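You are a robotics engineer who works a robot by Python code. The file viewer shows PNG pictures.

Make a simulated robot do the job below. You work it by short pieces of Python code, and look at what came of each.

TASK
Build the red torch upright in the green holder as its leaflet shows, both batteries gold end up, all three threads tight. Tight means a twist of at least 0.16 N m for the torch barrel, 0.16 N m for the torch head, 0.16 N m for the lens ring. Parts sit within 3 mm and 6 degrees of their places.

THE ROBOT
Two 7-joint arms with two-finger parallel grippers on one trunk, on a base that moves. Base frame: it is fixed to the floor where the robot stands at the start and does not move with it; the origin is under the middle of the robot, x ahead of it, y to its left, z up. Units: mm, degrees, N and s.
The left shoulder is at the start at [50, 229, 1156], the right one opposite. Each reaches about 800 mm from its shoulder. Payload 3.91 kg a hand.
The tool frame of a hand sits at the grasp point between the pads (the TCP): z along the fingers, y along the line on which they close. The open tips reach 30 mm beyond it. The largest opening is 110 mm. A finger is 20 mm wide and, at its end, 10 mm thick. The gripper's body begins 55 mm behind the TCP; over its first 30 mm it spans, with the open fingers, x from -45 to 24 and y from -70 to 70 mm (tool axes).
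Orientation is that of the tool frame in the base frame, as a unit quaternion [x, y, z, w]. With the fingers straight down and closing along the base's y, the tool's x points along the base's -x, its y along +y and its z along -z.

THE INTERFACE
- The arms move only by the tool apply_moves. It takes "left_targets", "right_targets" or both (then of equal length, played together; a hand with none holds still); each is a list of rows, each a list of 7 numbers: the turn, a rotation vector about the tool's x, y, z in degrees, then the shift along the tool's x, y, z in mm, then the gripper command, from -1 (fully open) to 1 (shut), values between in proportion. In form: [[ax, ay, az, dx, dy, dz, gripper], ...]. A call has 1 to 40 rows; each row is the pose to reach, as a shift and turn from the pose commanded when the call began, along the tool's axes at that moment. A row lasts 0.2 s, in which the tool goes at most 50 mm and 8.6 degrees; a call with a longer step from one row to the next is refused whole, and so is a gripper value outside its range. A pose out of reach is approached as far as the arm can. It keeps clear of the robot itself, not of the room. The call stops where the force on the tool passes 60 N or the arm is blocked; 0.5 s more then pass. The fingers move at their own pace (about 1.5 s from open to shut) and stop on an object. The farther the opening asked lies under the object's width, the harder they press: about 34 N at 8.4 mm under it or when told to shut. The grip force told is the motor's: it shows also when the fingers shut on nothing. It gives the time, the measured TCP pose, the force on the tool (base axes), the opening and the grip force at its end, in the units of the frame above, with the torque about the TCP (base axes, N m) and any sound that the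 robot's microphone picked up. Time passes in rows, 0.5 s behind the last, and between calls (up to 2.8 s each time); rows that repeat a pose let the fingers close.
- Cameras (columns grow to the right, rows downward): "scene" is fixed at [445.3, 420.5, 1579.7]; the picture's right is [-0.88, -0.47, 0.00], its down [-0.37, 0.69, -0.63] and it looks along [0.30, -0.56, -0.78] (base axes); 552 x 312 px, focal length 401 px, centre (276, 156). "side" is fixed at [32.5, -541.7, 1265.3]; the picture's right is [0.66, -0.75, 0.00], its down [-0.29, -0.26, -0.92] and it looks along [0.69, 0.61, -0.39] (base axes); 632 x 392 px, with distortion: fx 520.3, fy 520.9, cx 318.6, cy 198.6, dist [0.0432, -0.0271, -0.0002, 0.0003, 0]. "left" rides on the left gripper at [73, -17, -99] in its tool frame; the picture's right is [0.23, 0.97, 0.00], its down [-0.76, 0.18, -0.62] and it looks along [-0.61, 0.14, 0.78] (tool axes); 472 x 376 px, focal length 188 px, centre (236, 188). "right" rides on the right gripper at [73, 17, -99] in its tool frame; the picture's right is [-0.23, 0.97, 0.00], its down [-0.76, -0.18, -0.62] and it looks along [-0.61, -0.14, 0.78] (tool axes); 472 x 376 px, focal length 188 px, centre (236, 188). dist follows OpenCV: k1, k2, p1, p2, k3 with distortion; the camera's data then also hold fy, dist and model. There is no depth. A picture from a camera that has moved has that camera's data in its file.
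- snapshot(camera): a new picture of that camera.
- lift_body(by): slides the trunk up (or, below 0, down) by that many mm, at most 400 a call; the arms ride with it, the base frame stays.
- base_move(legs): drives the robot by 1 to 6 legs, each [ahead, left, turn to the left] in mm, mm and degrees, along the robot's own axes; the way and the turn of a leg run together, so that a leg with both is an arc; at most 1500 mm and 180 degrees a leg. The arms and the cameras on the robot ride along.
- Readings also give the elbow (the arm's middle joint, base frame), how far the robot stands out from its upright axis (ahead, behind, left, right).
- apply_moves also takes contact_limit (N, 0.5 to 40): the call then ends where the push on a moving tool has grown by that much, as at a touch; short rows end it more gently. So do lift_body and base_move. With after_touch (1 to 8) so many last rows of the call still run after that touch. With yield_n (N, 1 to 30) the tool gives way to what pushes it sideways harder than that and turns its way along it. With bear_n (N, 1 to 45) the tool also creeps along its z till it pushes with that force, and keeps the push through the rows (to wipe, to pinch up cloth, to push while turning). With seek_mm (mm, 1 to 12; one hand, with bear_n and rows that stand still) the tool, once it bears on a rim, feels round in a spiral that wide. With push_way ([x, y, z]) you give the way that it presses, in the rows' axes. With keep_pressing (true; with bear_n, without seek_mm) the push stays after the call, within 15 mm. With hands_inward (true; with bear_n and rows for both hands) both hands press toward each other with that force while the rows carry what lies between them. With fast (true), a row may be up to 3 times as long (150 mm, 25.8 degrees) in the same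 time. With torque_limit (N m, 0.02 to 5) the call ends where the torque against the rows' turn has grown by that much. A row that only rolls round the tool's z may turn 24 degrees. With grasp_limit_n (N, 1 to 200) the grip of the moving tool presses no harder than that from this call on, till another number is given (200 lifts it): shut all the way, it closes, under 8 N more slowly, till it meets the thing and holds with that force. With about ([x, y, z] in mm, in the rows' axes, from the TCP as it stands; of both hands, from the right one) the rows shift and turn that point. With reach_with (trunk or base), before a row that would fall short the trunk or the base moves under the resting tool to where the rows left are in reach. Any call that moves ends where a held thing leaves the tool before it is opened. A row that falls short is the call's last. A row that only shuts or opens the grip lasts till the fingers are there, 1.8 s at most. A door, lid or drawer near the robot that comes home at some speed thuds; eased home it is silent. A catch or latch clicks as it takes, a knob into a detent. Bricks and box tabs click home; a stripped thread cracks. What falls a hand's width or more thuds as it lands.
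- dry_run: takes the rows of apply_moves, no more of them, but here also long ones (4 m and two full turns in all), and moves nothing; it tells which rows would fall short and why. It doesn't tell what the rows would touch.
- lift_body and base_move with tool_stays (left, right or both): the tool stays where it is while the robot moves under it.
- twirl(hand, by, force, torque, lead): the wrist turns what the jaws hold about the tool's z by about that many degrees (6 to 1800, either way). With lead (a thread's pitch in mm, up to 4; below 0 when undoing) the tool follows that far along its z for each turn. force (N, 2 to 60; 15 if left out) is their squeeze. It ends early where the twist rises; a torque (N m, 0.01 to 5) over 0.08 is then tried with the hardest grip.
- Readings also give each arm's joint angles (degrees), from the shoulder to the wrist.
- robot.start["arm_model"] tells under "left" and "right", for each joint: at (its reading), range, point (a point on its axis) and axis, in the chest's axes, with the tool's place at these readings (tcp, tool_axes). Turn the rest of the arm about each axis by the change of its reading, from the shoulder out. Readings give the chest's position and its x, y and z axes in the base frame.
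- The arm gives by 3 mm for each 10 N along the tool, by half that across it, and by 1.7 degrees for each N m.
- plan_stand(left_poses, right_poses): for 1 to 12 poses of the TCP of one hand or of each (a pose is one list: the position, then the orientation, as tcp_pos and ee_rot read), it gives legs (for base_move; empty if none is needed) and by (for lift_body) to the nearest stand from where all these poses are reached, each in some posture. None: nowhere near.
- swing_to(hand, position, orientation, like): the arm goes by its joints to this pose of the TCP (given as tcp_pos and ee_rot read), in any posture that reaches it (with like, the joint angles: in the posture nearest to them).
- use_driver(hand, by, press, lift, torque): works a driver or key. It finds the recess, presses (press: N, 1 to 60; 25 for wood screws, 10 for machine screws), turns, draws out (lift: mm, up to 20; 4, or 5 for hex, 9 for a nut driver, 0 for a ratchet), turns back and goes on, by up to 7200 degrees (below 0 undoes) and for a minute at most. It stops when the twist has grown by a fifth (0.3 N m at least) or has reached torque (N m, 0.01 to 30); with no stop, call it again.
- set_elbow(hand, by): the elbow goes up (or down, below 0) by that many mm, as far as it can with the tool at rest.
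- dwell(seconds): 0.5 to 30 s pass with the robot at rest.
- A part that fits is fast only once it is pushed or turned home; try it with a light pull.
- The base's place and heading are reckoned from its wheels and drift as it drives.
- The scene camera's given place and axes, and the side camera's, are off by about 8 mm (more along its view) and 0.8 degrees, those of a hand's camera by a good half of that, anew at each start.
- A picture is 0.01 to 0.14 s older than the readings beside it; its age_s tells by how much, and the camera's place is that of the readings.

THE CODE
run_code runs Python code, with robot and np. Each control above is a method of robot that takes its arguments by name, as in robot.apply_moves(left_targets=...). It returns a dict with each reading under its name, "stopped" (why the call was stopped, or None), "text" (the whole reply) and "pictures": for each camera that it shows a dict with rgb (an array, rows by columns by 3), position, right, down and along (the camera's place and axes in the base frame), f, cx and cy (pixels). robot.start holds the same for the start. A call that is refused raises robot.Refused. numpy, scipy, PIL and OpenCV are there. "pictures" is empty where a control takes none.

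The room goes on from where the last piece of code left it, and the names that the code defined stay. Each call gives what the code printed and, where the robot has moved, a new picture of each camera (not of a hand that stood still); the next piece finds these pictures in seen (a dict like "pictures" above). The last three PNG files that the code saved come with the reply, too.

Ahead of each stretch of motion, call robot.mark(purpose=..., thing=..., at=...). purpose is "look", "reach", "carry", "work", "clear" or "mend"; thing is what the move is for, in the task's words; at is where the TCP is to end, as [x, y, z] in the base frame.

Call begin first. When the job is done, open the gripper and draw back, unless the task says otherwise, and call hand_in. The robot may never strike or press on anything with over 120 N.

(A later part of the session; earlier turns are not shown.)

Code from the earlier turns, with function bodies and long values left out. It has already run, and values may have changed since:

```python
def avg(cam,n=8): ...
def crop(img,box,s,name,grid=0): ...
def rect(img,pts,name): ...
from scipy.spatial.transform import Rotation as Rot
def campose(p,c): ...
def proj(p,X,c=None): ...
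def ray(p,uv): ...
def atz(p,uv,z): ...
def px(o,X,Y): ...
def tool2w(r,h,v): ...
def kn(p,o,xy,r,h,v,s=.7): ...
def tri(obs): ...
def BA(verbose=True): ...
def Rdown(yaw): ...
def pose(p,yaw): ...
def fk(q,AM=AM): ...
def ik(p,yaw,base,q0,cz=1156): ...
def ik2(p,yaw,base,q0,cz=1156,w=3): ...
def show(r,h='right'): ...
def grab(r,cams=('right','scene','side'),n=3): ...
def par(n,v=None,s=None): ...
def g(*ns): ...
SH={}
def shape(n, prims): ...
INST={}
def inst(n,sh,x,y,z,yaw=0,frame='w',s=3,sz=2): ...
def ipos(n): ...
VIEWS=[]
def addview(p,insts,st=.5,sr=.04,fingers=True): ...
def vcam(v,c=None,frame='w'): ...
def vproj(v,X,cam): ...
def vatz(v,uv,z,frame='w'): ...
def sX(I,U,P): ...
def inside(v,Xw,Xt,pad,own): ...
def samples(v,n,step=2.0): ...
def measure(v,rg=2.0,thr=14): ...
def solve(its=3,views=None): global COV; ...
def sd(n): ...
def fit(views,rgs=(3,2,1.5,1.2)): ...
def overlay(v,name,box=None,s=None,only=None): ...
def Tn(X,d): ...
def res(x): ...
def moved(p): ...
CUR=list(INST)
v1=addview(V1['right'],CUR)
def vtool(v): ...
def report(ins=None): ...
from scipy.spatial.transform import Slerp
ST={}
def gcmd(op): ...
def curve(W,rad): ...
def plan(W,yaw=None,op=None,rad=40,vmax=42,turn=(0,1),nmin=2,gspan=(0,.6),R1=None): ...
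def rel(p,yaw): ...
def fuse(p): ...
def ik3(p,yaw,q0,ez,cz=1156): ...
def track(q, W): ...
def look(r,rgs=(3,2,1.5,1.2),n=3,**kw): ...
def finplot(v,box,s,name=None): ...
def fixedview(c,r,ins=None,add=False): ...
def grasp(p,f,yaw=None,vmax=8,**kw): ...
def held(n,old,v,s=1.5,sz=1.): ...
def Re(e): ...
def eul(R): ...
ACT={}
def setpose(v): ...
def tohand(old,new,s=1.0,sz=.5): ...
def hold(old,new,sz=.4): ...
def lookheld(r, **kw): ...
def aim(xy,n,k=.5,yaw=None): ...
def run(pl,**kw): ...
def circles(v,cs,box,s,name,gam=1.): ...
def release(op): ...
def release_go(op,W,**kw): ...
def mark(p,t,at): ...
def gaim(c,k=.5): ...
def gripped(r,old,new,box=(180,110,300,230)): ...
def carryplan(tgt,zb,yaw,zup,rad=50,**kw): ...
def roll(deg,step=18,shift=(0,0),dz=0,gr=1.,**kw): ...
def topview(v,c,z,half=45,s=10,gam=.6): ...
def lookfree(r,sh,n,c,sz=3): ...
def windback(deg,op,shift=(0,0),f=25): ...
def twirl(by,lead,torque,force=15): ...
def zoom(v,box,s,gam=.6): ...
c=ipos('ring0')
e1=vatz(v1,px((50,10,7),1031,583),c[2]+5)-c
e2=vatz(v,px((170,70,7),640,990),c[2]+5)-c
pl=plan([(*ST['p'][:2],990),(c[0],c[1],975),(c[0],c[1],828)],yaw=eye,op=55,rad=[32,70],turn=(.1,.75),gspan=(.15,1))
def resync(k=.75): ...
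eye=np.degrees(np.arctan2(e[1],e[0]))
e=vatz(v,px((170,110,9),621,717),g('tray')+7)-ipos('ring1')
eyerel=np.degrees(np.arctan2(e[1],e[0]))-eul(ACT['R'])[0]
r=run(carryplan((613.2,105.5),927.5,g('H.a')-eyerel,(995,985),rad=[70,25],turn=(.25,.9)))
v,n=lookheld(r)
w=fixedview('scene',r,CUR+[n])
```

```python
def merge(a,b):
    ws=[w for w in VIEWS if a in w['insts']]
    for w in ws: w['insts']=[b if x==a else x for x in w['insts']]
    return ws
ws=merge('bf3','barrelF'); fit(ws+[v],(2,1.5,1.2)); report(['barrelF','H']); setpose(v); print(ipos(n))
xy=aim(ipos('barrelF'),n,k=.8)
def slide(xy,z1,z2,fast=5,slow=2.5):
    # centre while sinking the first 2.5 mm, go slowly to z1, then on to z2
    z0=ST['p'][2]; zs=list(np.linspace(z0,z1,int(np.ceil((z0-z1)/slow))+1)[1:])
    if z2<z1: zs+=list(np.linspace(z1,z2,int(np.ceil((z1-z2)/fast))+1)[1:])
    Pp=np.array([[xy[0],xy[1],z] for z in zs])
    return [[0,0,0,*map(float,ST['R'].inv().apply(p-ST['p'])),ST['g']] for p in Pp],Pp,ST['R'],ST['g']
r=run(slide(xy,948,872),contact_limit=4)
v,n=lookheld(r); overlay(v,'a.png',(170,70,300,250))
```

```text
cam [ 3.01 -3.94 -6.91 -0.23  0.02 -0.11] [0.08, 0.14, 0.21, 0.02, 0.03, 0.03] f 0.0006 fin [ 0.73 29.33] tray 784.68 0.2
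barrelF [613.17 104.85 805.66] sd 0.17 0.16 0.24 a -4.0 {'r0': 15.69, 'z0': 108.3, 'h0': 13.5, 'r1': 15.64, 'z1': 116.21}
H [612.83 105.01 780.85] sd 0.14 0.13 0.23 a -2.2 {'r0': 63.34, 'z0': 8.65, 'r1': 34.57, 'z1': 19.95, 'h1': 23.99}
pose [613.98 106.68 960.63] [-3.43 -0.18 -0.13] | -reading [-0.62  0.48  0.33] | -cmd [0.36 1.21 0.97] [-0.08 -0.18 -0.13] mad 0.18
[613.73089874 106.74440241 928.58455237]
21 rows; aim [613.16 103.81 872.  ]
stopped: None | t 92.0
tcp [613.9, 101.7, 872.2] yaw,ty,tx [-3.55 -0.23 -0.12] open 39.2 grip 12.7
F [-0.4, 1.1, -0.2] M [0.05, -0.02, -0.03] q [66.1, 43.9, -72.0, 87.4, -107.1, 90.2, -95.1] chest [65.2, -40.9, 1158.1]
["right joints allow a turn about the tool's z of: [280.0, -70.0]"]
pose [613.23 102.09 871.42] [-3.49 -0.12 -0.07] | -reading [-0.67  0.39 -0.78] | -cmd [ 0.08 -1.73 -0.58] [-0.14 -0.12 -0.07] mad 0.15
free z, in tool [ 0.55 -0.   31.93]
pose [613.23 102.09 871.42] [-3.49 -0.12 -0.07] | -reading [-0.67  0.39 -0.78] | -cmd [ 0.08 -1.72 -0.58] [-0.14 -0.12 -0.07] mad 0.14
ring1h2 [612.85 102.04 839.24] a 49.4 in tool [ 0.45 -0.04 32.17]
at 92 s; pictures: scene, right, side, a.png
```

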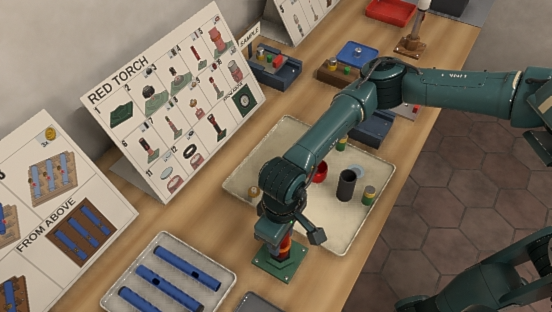

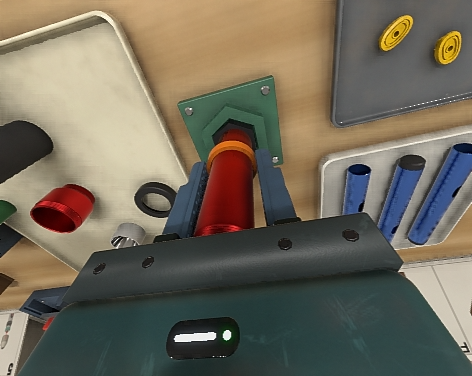

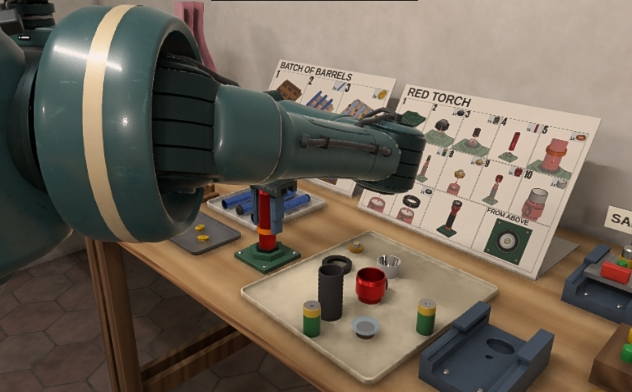

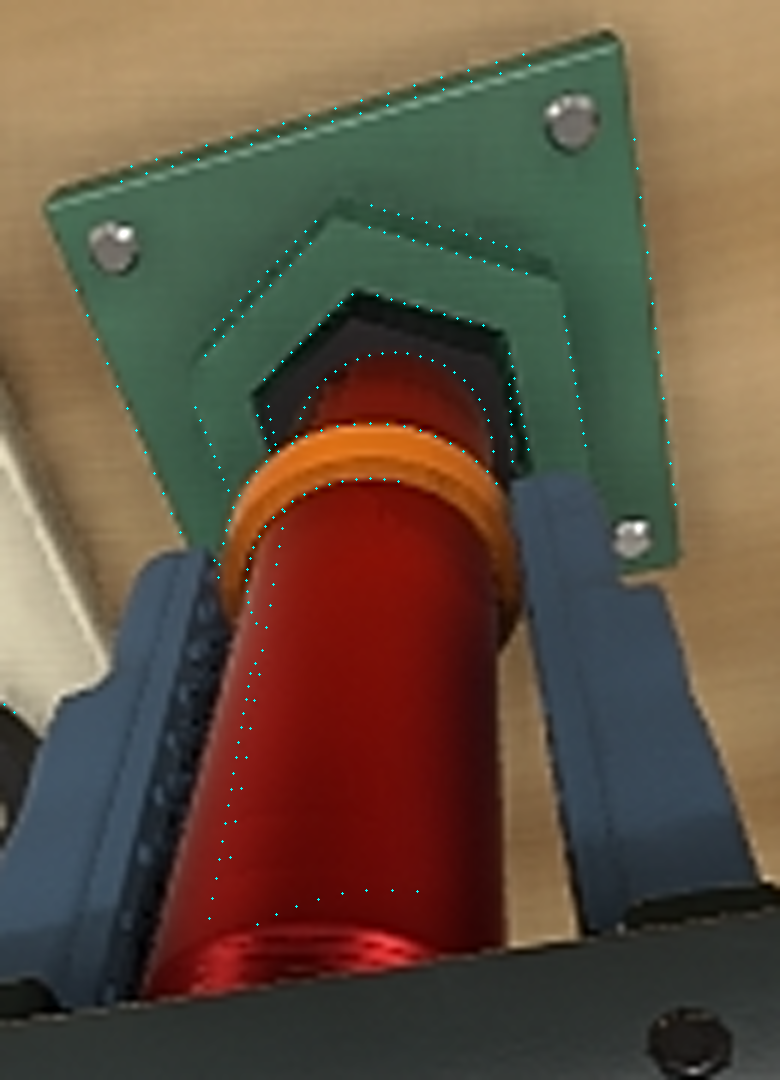

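```python
v['skip']=('barrelF','capF'); measure(v,1.2)
d=np.array([.1,2.5,0]); dl=ST['R'].inv().apply(d)
rows=[[0,0,0,*map(float,dl),1.],[0,0,0,*map(float,dl),gcmd(54)]]
mark('clear','orange lanyard ring',ST['p']+d)
r=run((rows,[ST['p']+d],ST['R'],gcmd(54)))
CUR.remove('barrelF'); inst('barrelG','barrel',613.1,104.9,'barrelF.z',s=1.5); inst('ringF','ringB',613,105,805.3,s=1.5,sz=1); CUR+=['barrelG','ringF']
v=look(r); report(['barrelG','ringF']); overlay(v,'a.png',(170,70,300,250))
w=fixedview('side',r,CUR); overlay(w,'b.png',(230,180,310,280))
```

```text
2 rows; aim [613.26 106.31 872.  ]
stopped: None | t 92.7
tcp [614.7, 104.3, 874.4] yaw,ty,tx [-3.55 -0.22 -0.24] open 54.1 grip 0.1
F [0.5, 0.5, 0.1] M [-0.03, 0.01, 0.01] q [66.4, 43.4, -72.0, 86.7, -107.1, 90.4, -95.2] chest [65.2, -41.0, 1158.1]
["right joints allow a turn about the tool's z of: [280.0, -70.0]"]
pose [614.11 104.41 872.73] [-3.5  -0.12 -0.07] | -reading [-0.59  0.11 -1.67] | -cmd [ 0.85 -1.91  0.73] [-0.15 -0.12 -0.07] mad 0.15
cam [ 3.04 -4.01 -6.76 -0.23  0.02 -0.11] [0.07, 0.15, 0.21, 0.02, 0.03, 0.03] f 0.0007 fin [ 0.68 29.4 ] tray 784.6 0.21
barrelG [610.53 105.15 805.43] sd 0.39 0.21 0.24 a -0.0 {'r0': 15.65, 'z0': 108.18, 'h0': 13.5, 'r1': 15.6, 'z1': 116.17}
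ringF [612.98 104.64 805.73] sd 0.29 0.19 0.69 a -0.0 {'r0': 20.22, 'z0': 7.66, 'h0': 16.52}
at 93 s; pictures: scene, right, side, a.png, b.png
```

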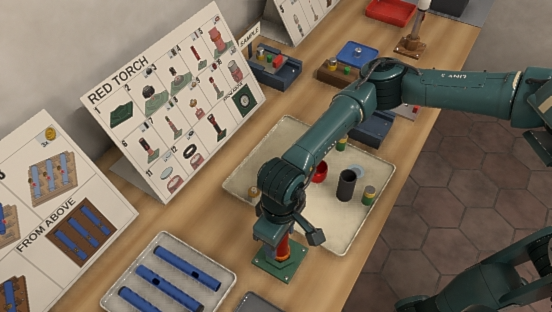

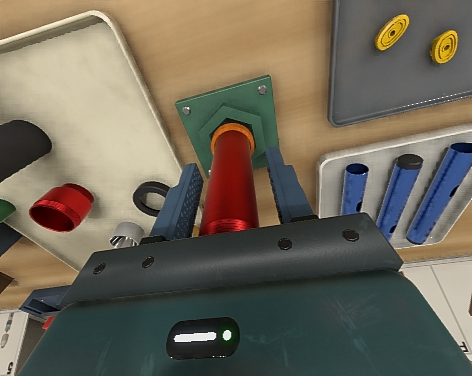

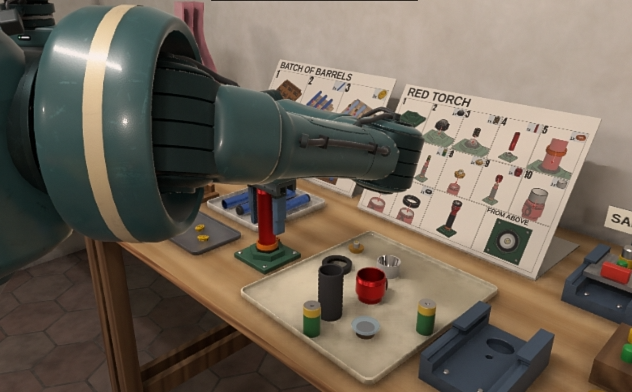

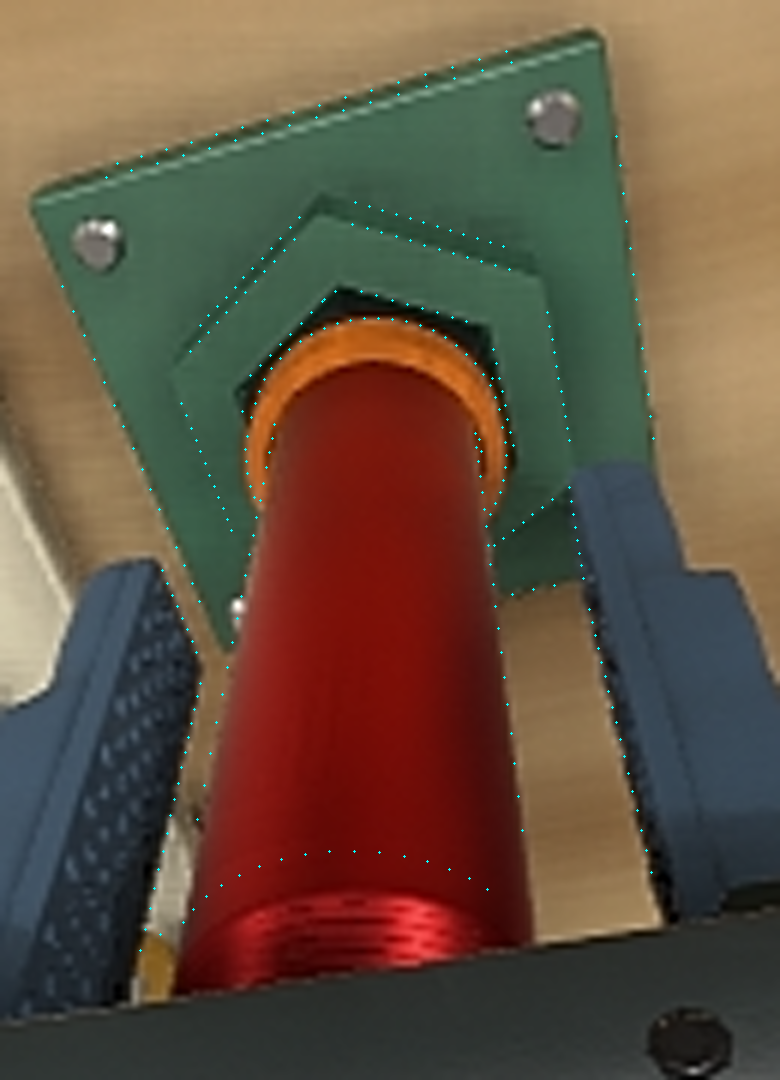

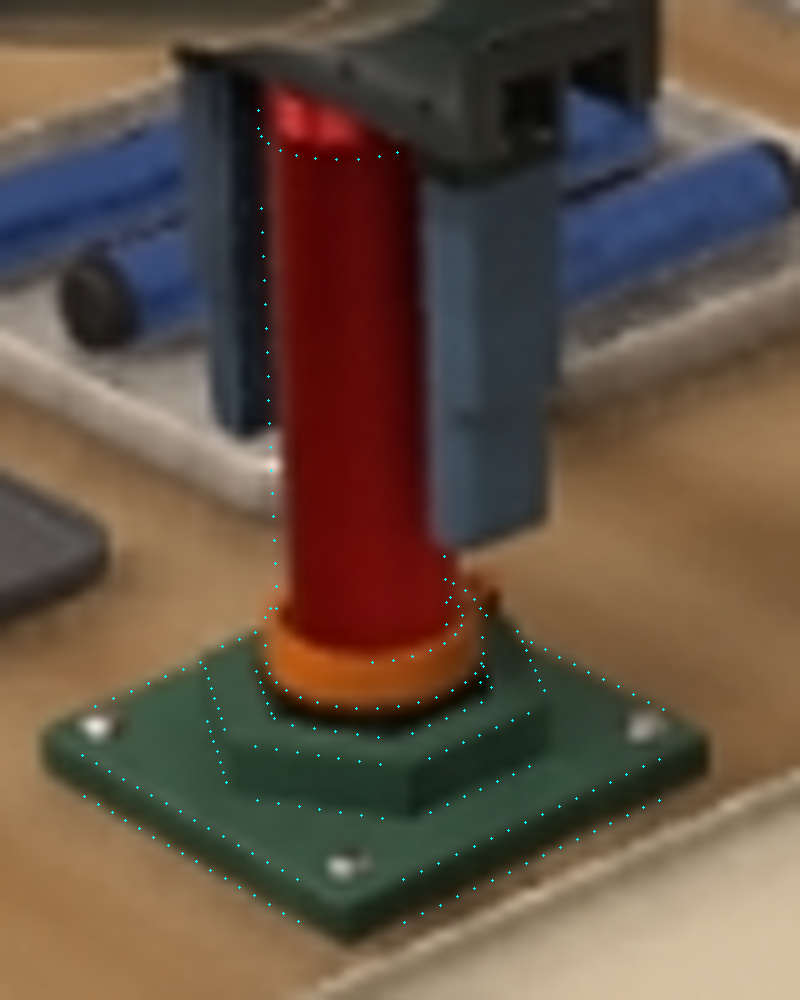

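```python
CUR.remove('barrelG'); CUR.append('barrelF'); merge('barrelG','barrelF'); v['skip']=('capF',); fit([v],(2,1.2)); report(['barrelF','ringF'])
CUR.remove('capF')
c=ipos('sleeve0'); mark('reach','grip sleeve',(c[0],c[1],866))
pl=plan([(*ST['p'][:2],990),(c[0],c[1],975),(c[0],c[1],892)],yaw=-3.4,rad=[32,60]); print(robot.dry_run(right_targets=pl[0])['text'])
r=run(pl); v=look(r); report(['sleeve0']); overlay(v,'a.png',(150,70,320,230))
w=fixedview('scene',r,CUR); overlay(w,'b.png',(245,190,325,290))
```

```text
cam [ 3.04 -3.97 -6.8  -0.23  0.02 -0.11] [0.07, 0.14, 0.21, 0.02, 0.03, 0.03] f 0.0006 fin [ 0.69 29.35] tray 784.68 0.2
barrelF [613.18 104.79 805.66] sd 0.16 0.14 0.23 a -4.4 {'r0': 15.73, 'z0': 108.18, 'h0': 13.5, 'r1': 15.68, 'z1': 116.04}
ringF [612.78 104.74 806.07] sd 0.29 0.18 0.66 a -0.0 {'r0': 20.22, 'z0': 7.67, 'h0': 16.54}
every row is in reach
14 rows; aim [ 554.86 -102.72  892.  ]
stopped: None | t 95.9
tcp [556.0, -103.9, 892.9] yaw,ty,tx [-3.55 -0.22 -0.24] open 54.1 grip 0.0
F [0.4, 0.3, 0.8] M [-0.01, 0.0, -0.03] q [55.3, 85.7, -69.3, 124.0, -100.0, 80.0, -97.1] chest [65.2, -40.9, 1158.1]
["right joints allow a turn about the tool's z of: [270.0, -70.0]"]
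pose [ 555.68 -103.96  892.97] [-3.47 -0.09 -0.16] | -reading [-0.32 -0.06  0.07] | -cmd [ 0.81 -1.24  0.97] [-0.07 -0.09 -0.16] mad 0.17
cam [ 3.06 -3.94 -6.73 -0.23  0.02 -0.11] [0.07, 0.14, 0.21, 0.02, 0.03, 0.03] f 0.0004 fin [ 0.65 29.3 ] tray 784.68 0.2
sleeve0 [ 554.91 -102.68  784.68] sd 0.14 0.14 0.2 a 0.6 {'r0': 19.17, 'z0': 78.35}
at 96 s; pictures: scene, right, side, a.png, b.png
```

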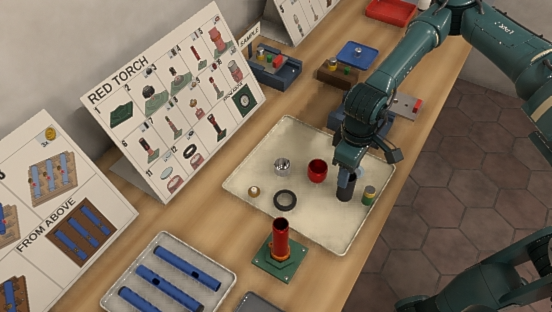

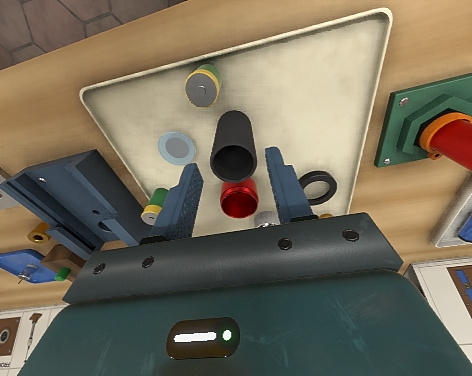

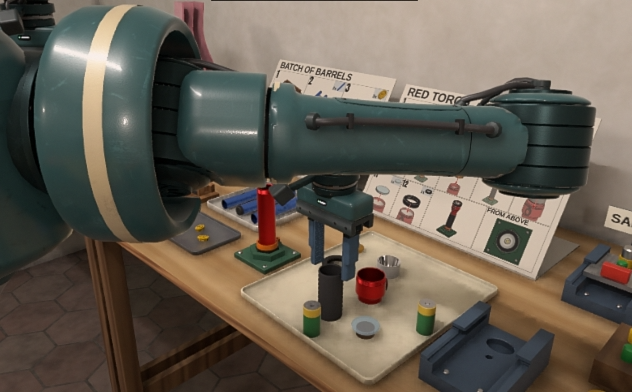

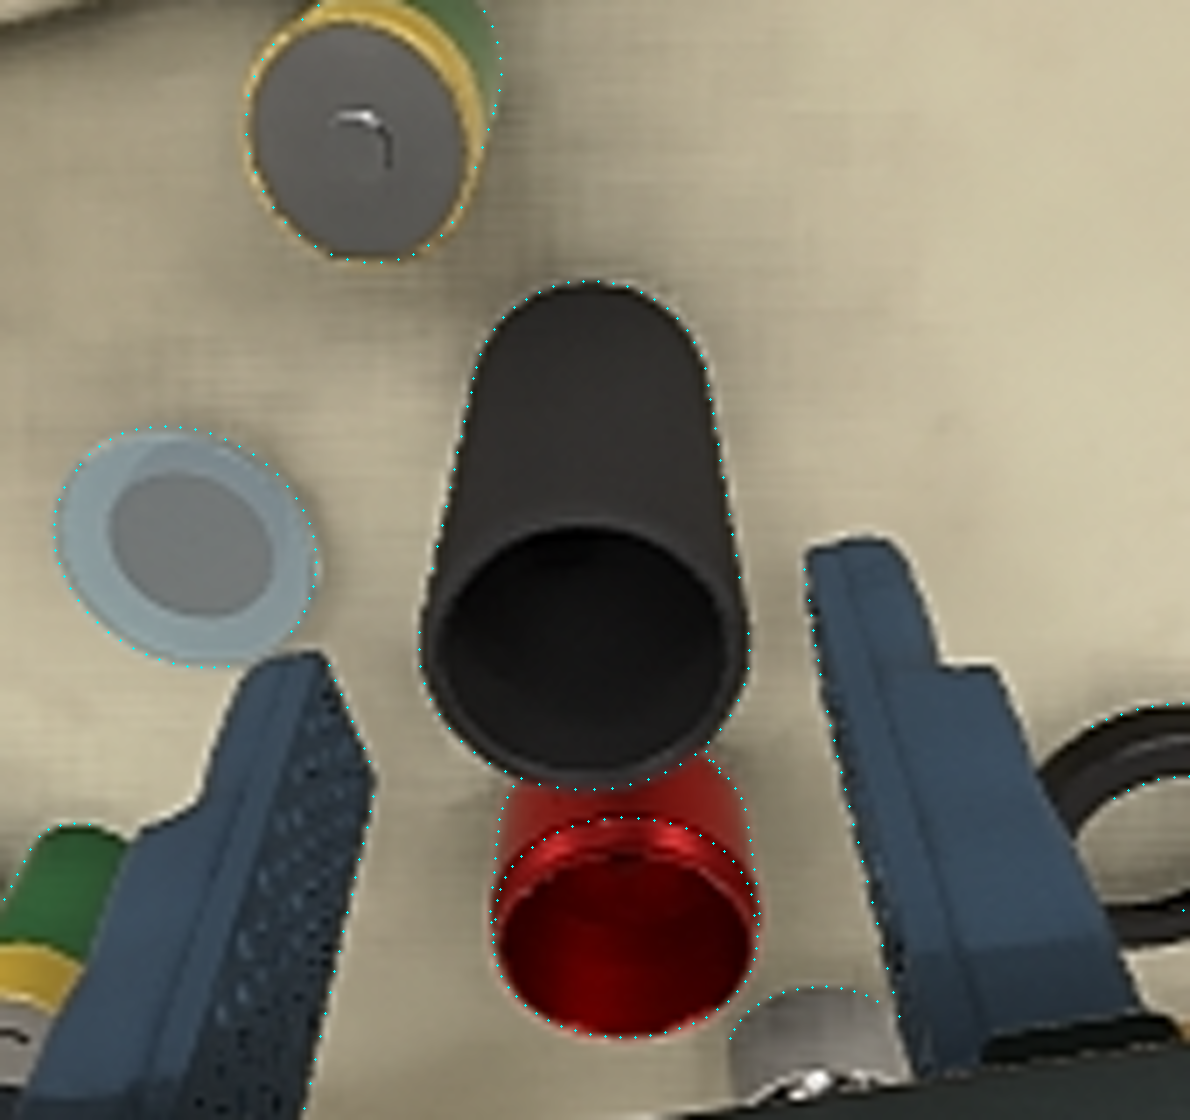

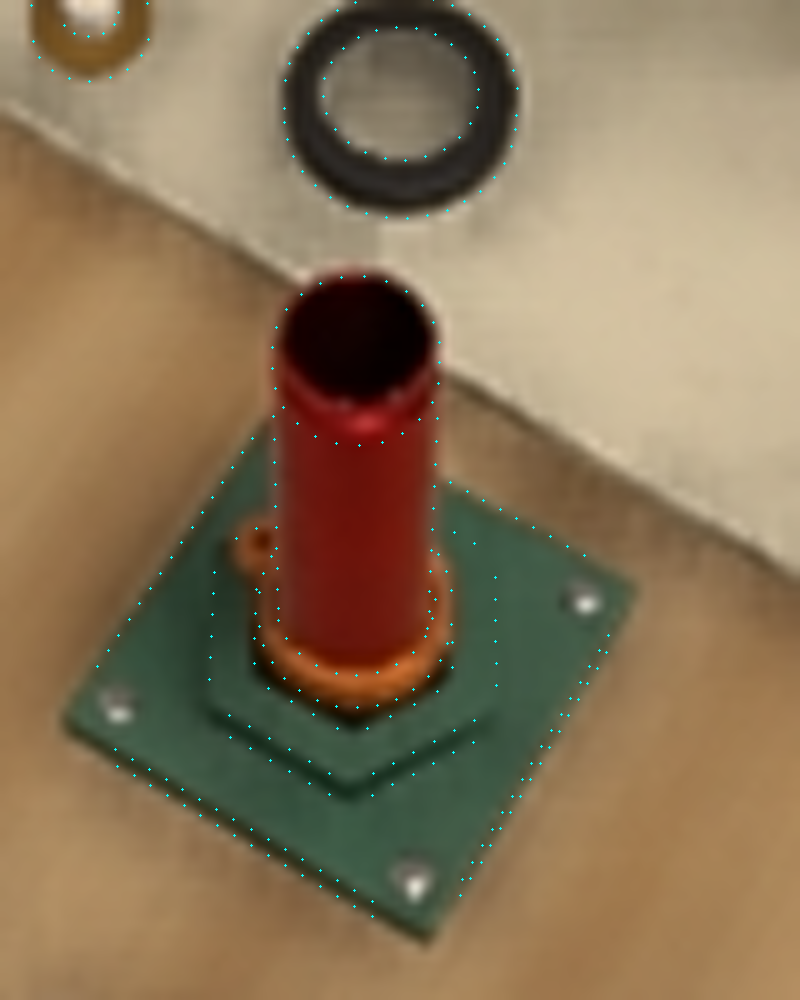

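```python
resync(.6)
r=grasp((*gaim(ipos('sleeve0'),.3),864),20,vmax=14,yaw=-3.4)
v=gripped(r,'sleeve0','sleeve1',(170,90,300,230))
if 36<r['right_opening']<41:
    c=ipos('barrelF'); mark('carry','grip sleeve',(c[0],c[1],893))
    r=run(carryplan(c,927,-3.4,(1035,1035),rad=[95,28]))
    v,n=lookheld(r); report(['barrelF']); overlay(v,'b.png',(170,70,300,230))
    w=fixedview('scene',r,CUR+[n]); overlay(w,'c.png',(245,180,325,290))
```

```text
4 rows; aim [ 554.81 -102.54  864.  ]
stopped: None | t 98.0
tcp [555.3, -102.6, 864.1] yaw,ty,tx [-3.55 -0.22 -0.24] open 38.4 grip 19.4
F [0.5, -0.5, -0.3] M [0.0, 0.0, -0.01] q [52.2, 83.9, -71.4, 122.4, -103.7, 76.2, -96.4] chest [65.2, -40.9, 1158.1]
["right joints allow a turn about the tool's z of: [260.0, -70.0]"]
pose [ 554.93 -102.33  864.07] [-3.46 -0.1  -0.13] | -reading [-0.37  0.27 -0.03] | -cmd [0.12 0.21 0.07] [-0.06 -0.1  -0.13] mad 0.18
cam [ 3.05 -3.93 -6.73 -0.23  0.03 -0.11] [0.07, 0.14, 0.21, 0.02, 0.03, 0.03] f 0.0004 fin [ 0.65 29.3 ] tray 784.69 0.2
sleeve1 [ 555.14 -102.5   784.69] sd 0.18 0.16 0.2 a 1.1 {'r0': 19.19, 'z0': 78.32}
held [-6.000e-02  2.000e-02  7.939e+01] 4.6
dry: every row is in reach
13 rows; aim [ 613.08  104.77 1006.39]
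stopped: None | t 101.0
tcp [613.7, 103.5, 1007.3] yaw,ty,tx [-3.44 -0.11 -0.12] open 38.4 grip 19.4
F [0.5, 0.6, -1.2] M [0.0, -0.02, 0.0] q [84.4, 45.0, -74.3, 89.2, -94.3, 101.7, -92.6] chest [65.2, -40.9, 1157.5]
["right joints allow a turn about the tool's z of: [260.0, -80.0]"]
pose [ 613.68  104.   1007.45] [-3.52 -0.07 -0.14] | -reading [-0.02  0.5   0.15] | -cmd [ 0.59 -0.78  1.07] [-0.12 -0.07 -0.14] mad 0.2
free z, in tool [ 0.15  0.12 79.15]
pose [ 613.68  104.   1007.4 ] [-3.52 -0.07 -0.15] | -reading [-0.02  0.5   0.1 ] | -cmd [ 0.59 -0.77  1.01] [-0.12 -0.07 -0.15] mad 0.2
sleeve1h1 [613.75 103.88 928.05] a 1.2 in tool [4.000e-02 9.000e-02 7.935e+01]
cam [ 3.03 -3.97 -6.67 -0.23  0.03 -0.11] [0.07, 0.14, 0.2, 0.02, 0.03, 0.03] f 0.0003 fin [ 0.64 29.34] tray 784.64 0.19
barrelF [613.13 104.75 805.84] sd 0.15 0.13 0.22 a -3.6 {'r0': 15.77, 'z0': 108.14, 'h0': 13.5, 'r1': 15.7, 'z1': 116.01}
at 101 s; pictures: scene, right, side, a.png, b.png, c.png
```

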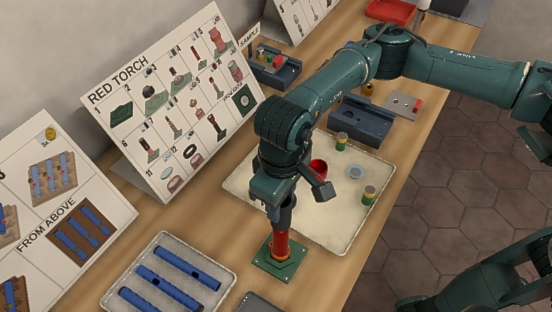

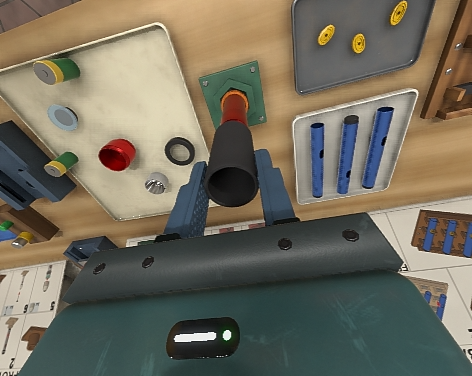

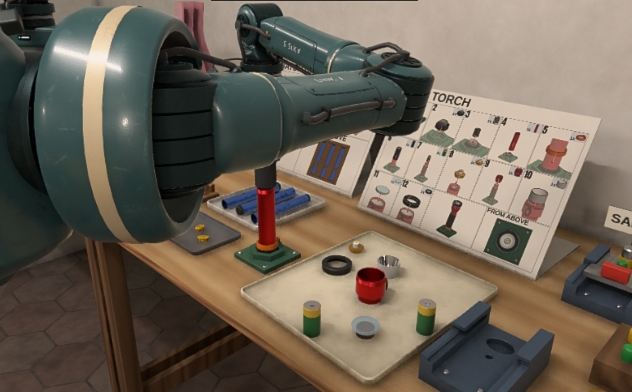

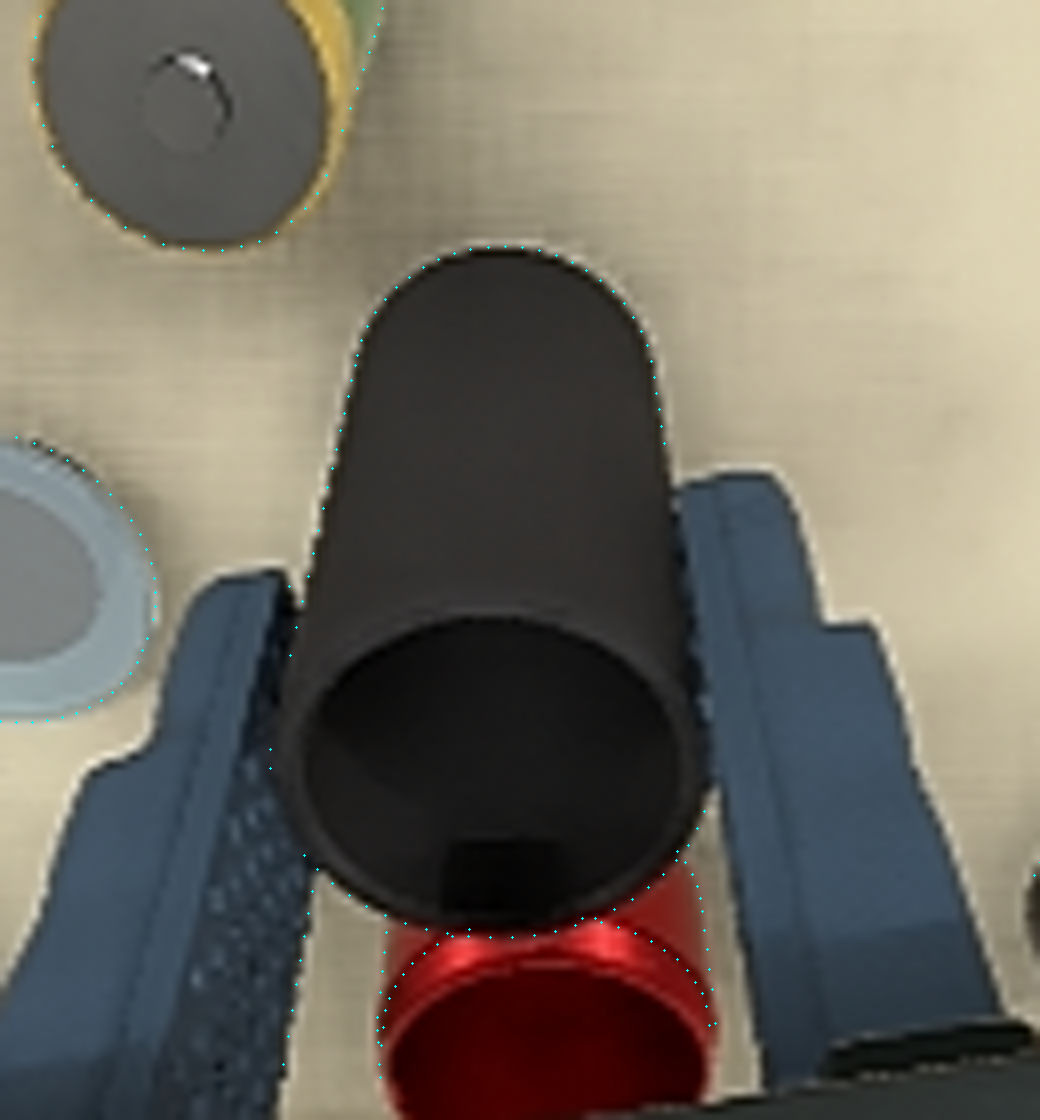

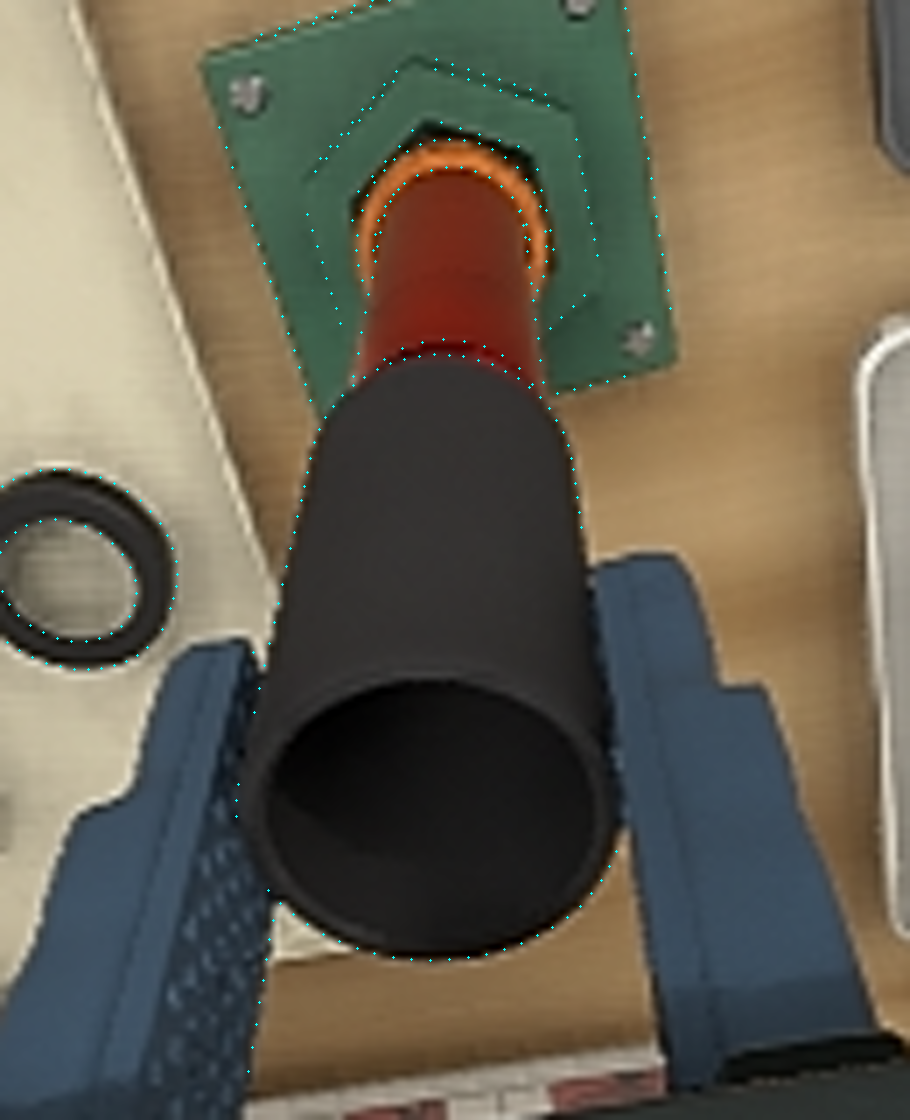

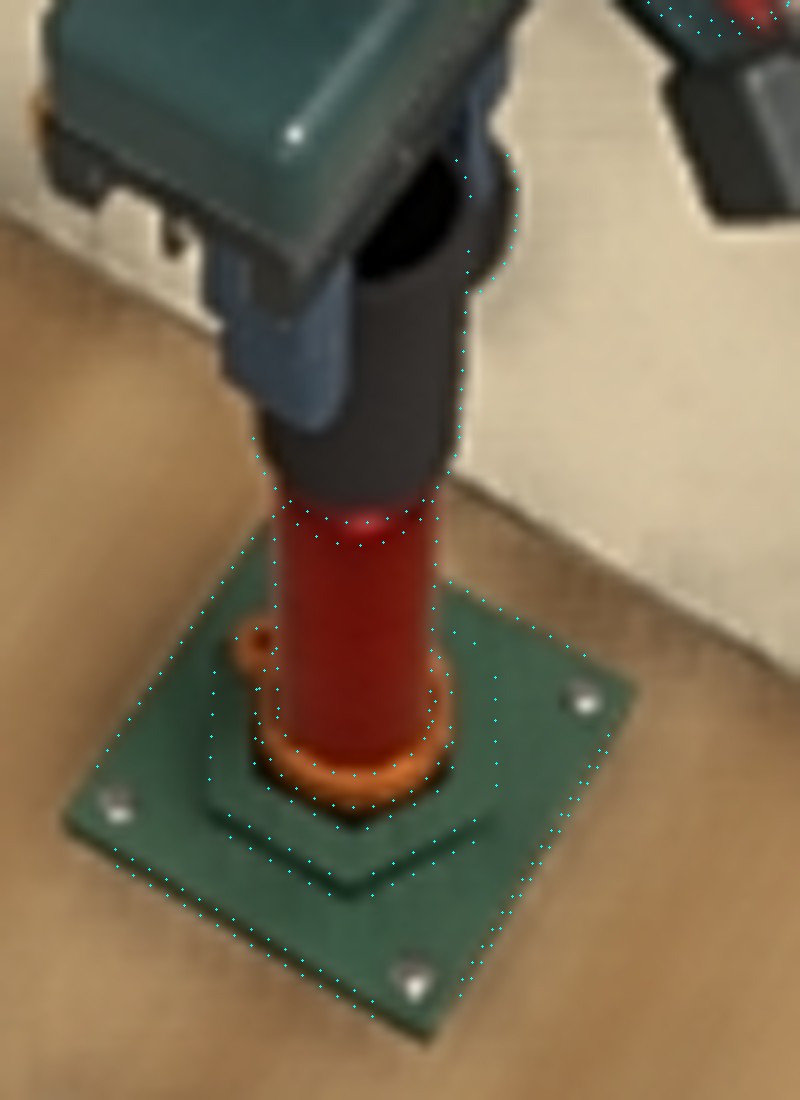

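```python
xy=aim(ipos('barrelF'),n,k=.85)
r=run(slide(xy,996,889),contact_limit=4)
v,n=lookheld(r); overlay(v,'a.png',(170,70,300,250))
w=fixedview('side',r,CUR+[n]); overlay(w,'b.png',(230,180,310,280))
```

```text
27 rows; aim [612.57 105.49 889.  ]
stopped: stopped in row 27 (right hand): the force on the tool changed by as much as was asked; the commanded pose now lies on the row's line, as far along as the tool got | t 107.0
tcp [611.9, 104.9, 894.6] yaw,ty,tx [-3.55 -0.11 -0.12] open 38.4 grip 18.8
F [0.3, 0.3, 1.4] M [-0.01, 0.02, -0.03] q [73.4, 44.8, -78.7, 88.2, -101.8, 89.2, -93.6] chest [64.9, -40.6, 1155.9]
["right joints allow a turn about the tool's z of: [270.0, -80.0]"]
pose [612.4  104.95 894.69] [-3.5  -0.17 -0.13] | -reading [0.5  0.05 0.09] | -cmd [-0.17 -0.55  0.09] [-0.1  -0.17 -0.13] mad 0.14
free z, in tool [-1.300e-01 -6.000e-02  7.958e+01]
pose [612.4  104.95 894.7 ] [-3.5  -0.17 -0.13] | -reading [0.5  0.05 0.1 ] | -cmd [-0.17 -0.55  0.1 ] [-0.1  -0.17 -0.13] mad 0.14
sleeve1h2 [612.71 104.71 815.31] a 1.1 in tool [-7.00e-02 -4.00e-02  7.94e+01]
at 107 s; pictures: scene, right, side, a.png, b.png
```

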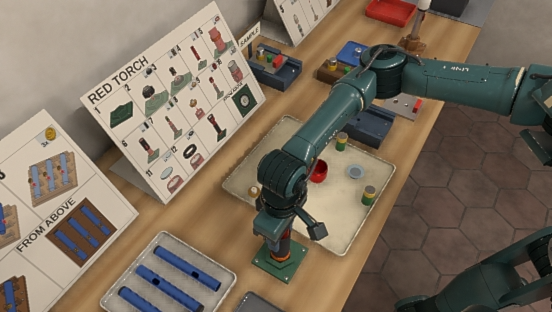

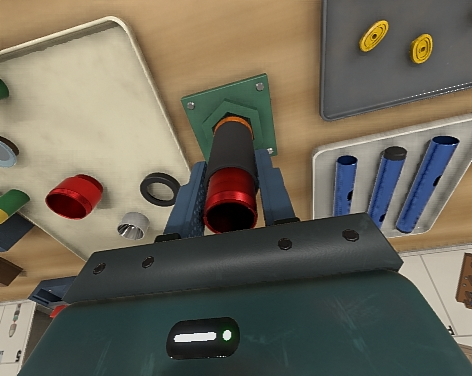

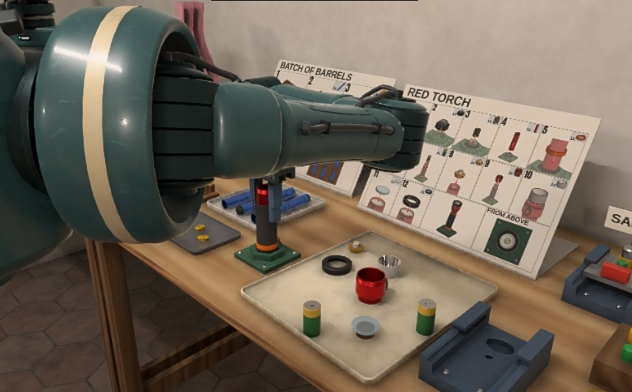

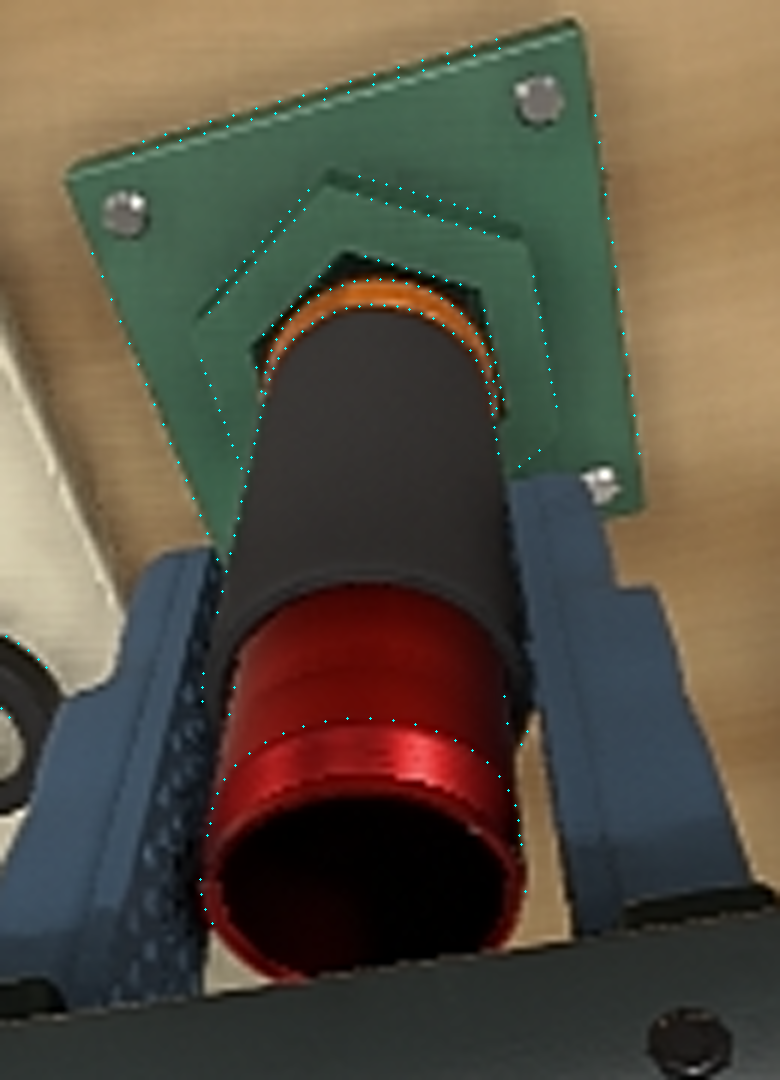

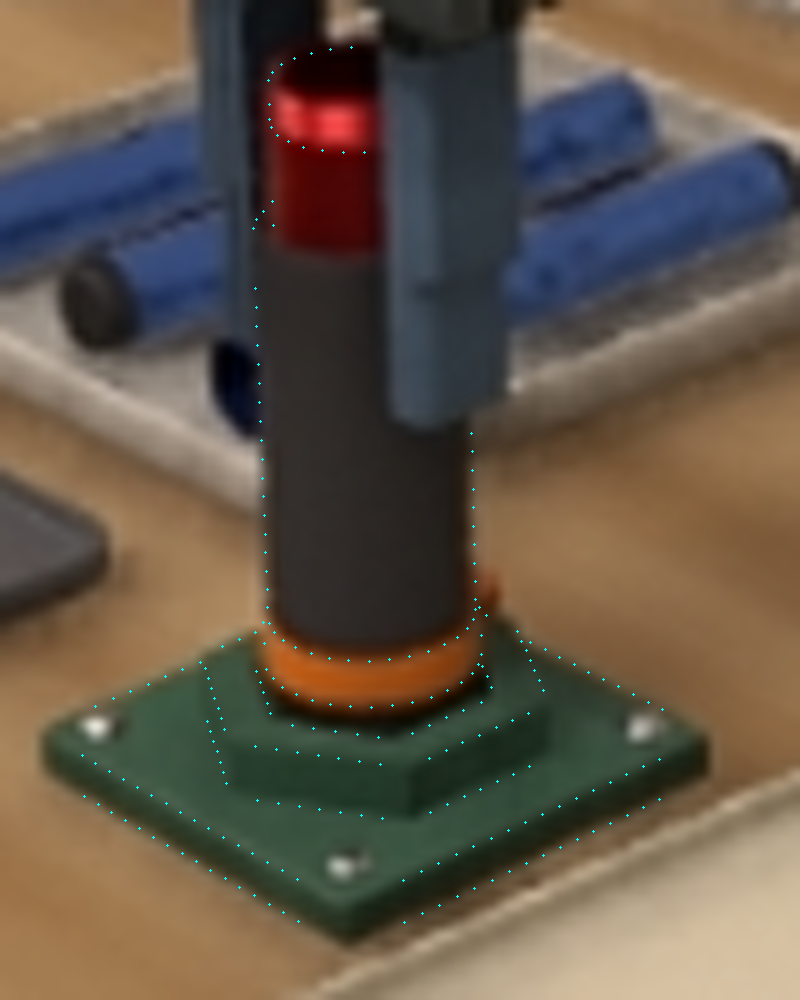

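```python
inst('sleeveF','sleeveB',612.8,104.7,814.2,s=1,sz=1); CUR.append('sleeveF')
mark('clear','grip sleeve',ST['p']); r=release(48)
c=ipos('b10'); mark('reach','battery',(c[0],c[1],854))
pl=plan([(*ST['p'][:2],990),(c[0],c[1],970),(c[0],c[1],868)],yaw=-3.4,rad=[32,60],op=40,gspan=(.4,1)); print(robot.dry_run(right_targets=pl[0])['text'])
r=run(pl); v=look(r); report(['b10']); overlay(v,'a.png',(150,70,320,230))
```

```text
1 rows; aim [612.57 105.49 894.6 ]
stopped: None | t 107.7
tcp [611.9, 104.8, 894.5] yaw,ty,tx [-3.55 -0.11 -0.12] open 48.0 grip 0.0
F [-0.4, 0.5, 0.0] M [-0.03, -0.04, 0.0] q [73.4, 44.8, -78.7, 88.2, -101.7, 89.2, -93.6] chest [65.1, -40.6, 1156.0]
["right joints allow a turn about the tool's z of: [270.0, -80.0]"]
every row is in reach
14 rows; aim [ 501.86 -112.99  868.  ]
stopped: None | t 110.7
tcp [502.7, -113.3, 867.5] yaw,ty,tx [-3.44  0.12 -0.34] open 39.1 grip 0.1
F [0.4, -0.2, 0.7] M [-0.03, 0.02, 0.0] q [58.5, 88.3, -81.0, 133.1, -106.2, 74.7, -88.9] chest [65.1, -40.6, 1156.0]
["right joints allow a turn about the tool's z of: [260.0, -80.0]"]
pose [ 503.66 -112.83  867.76] [-3.45  0.13 -0.23] | -reading [0.96 0.47 0.26] | -cmd [ 1.8   0.16 -0.24] [-0.05  0.13 -0.23] mad 0.14
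cam [ 3.03 -3.95 -6.72 -0.23  0.03 -0.11] [0.07, 0.13, 0.19, 0.02, 0.02, 0.03] f 0.0003 fin [ 0.65 29.29] tray 784.63 0.18
b10 [ 501.82 -113.07  784.63] sd 0.14 0.16 0.18 a -2.6 {'r0': 12.65, 'z0': 47.67}
at 111 s; pictures: scene, right, side, a.png
```

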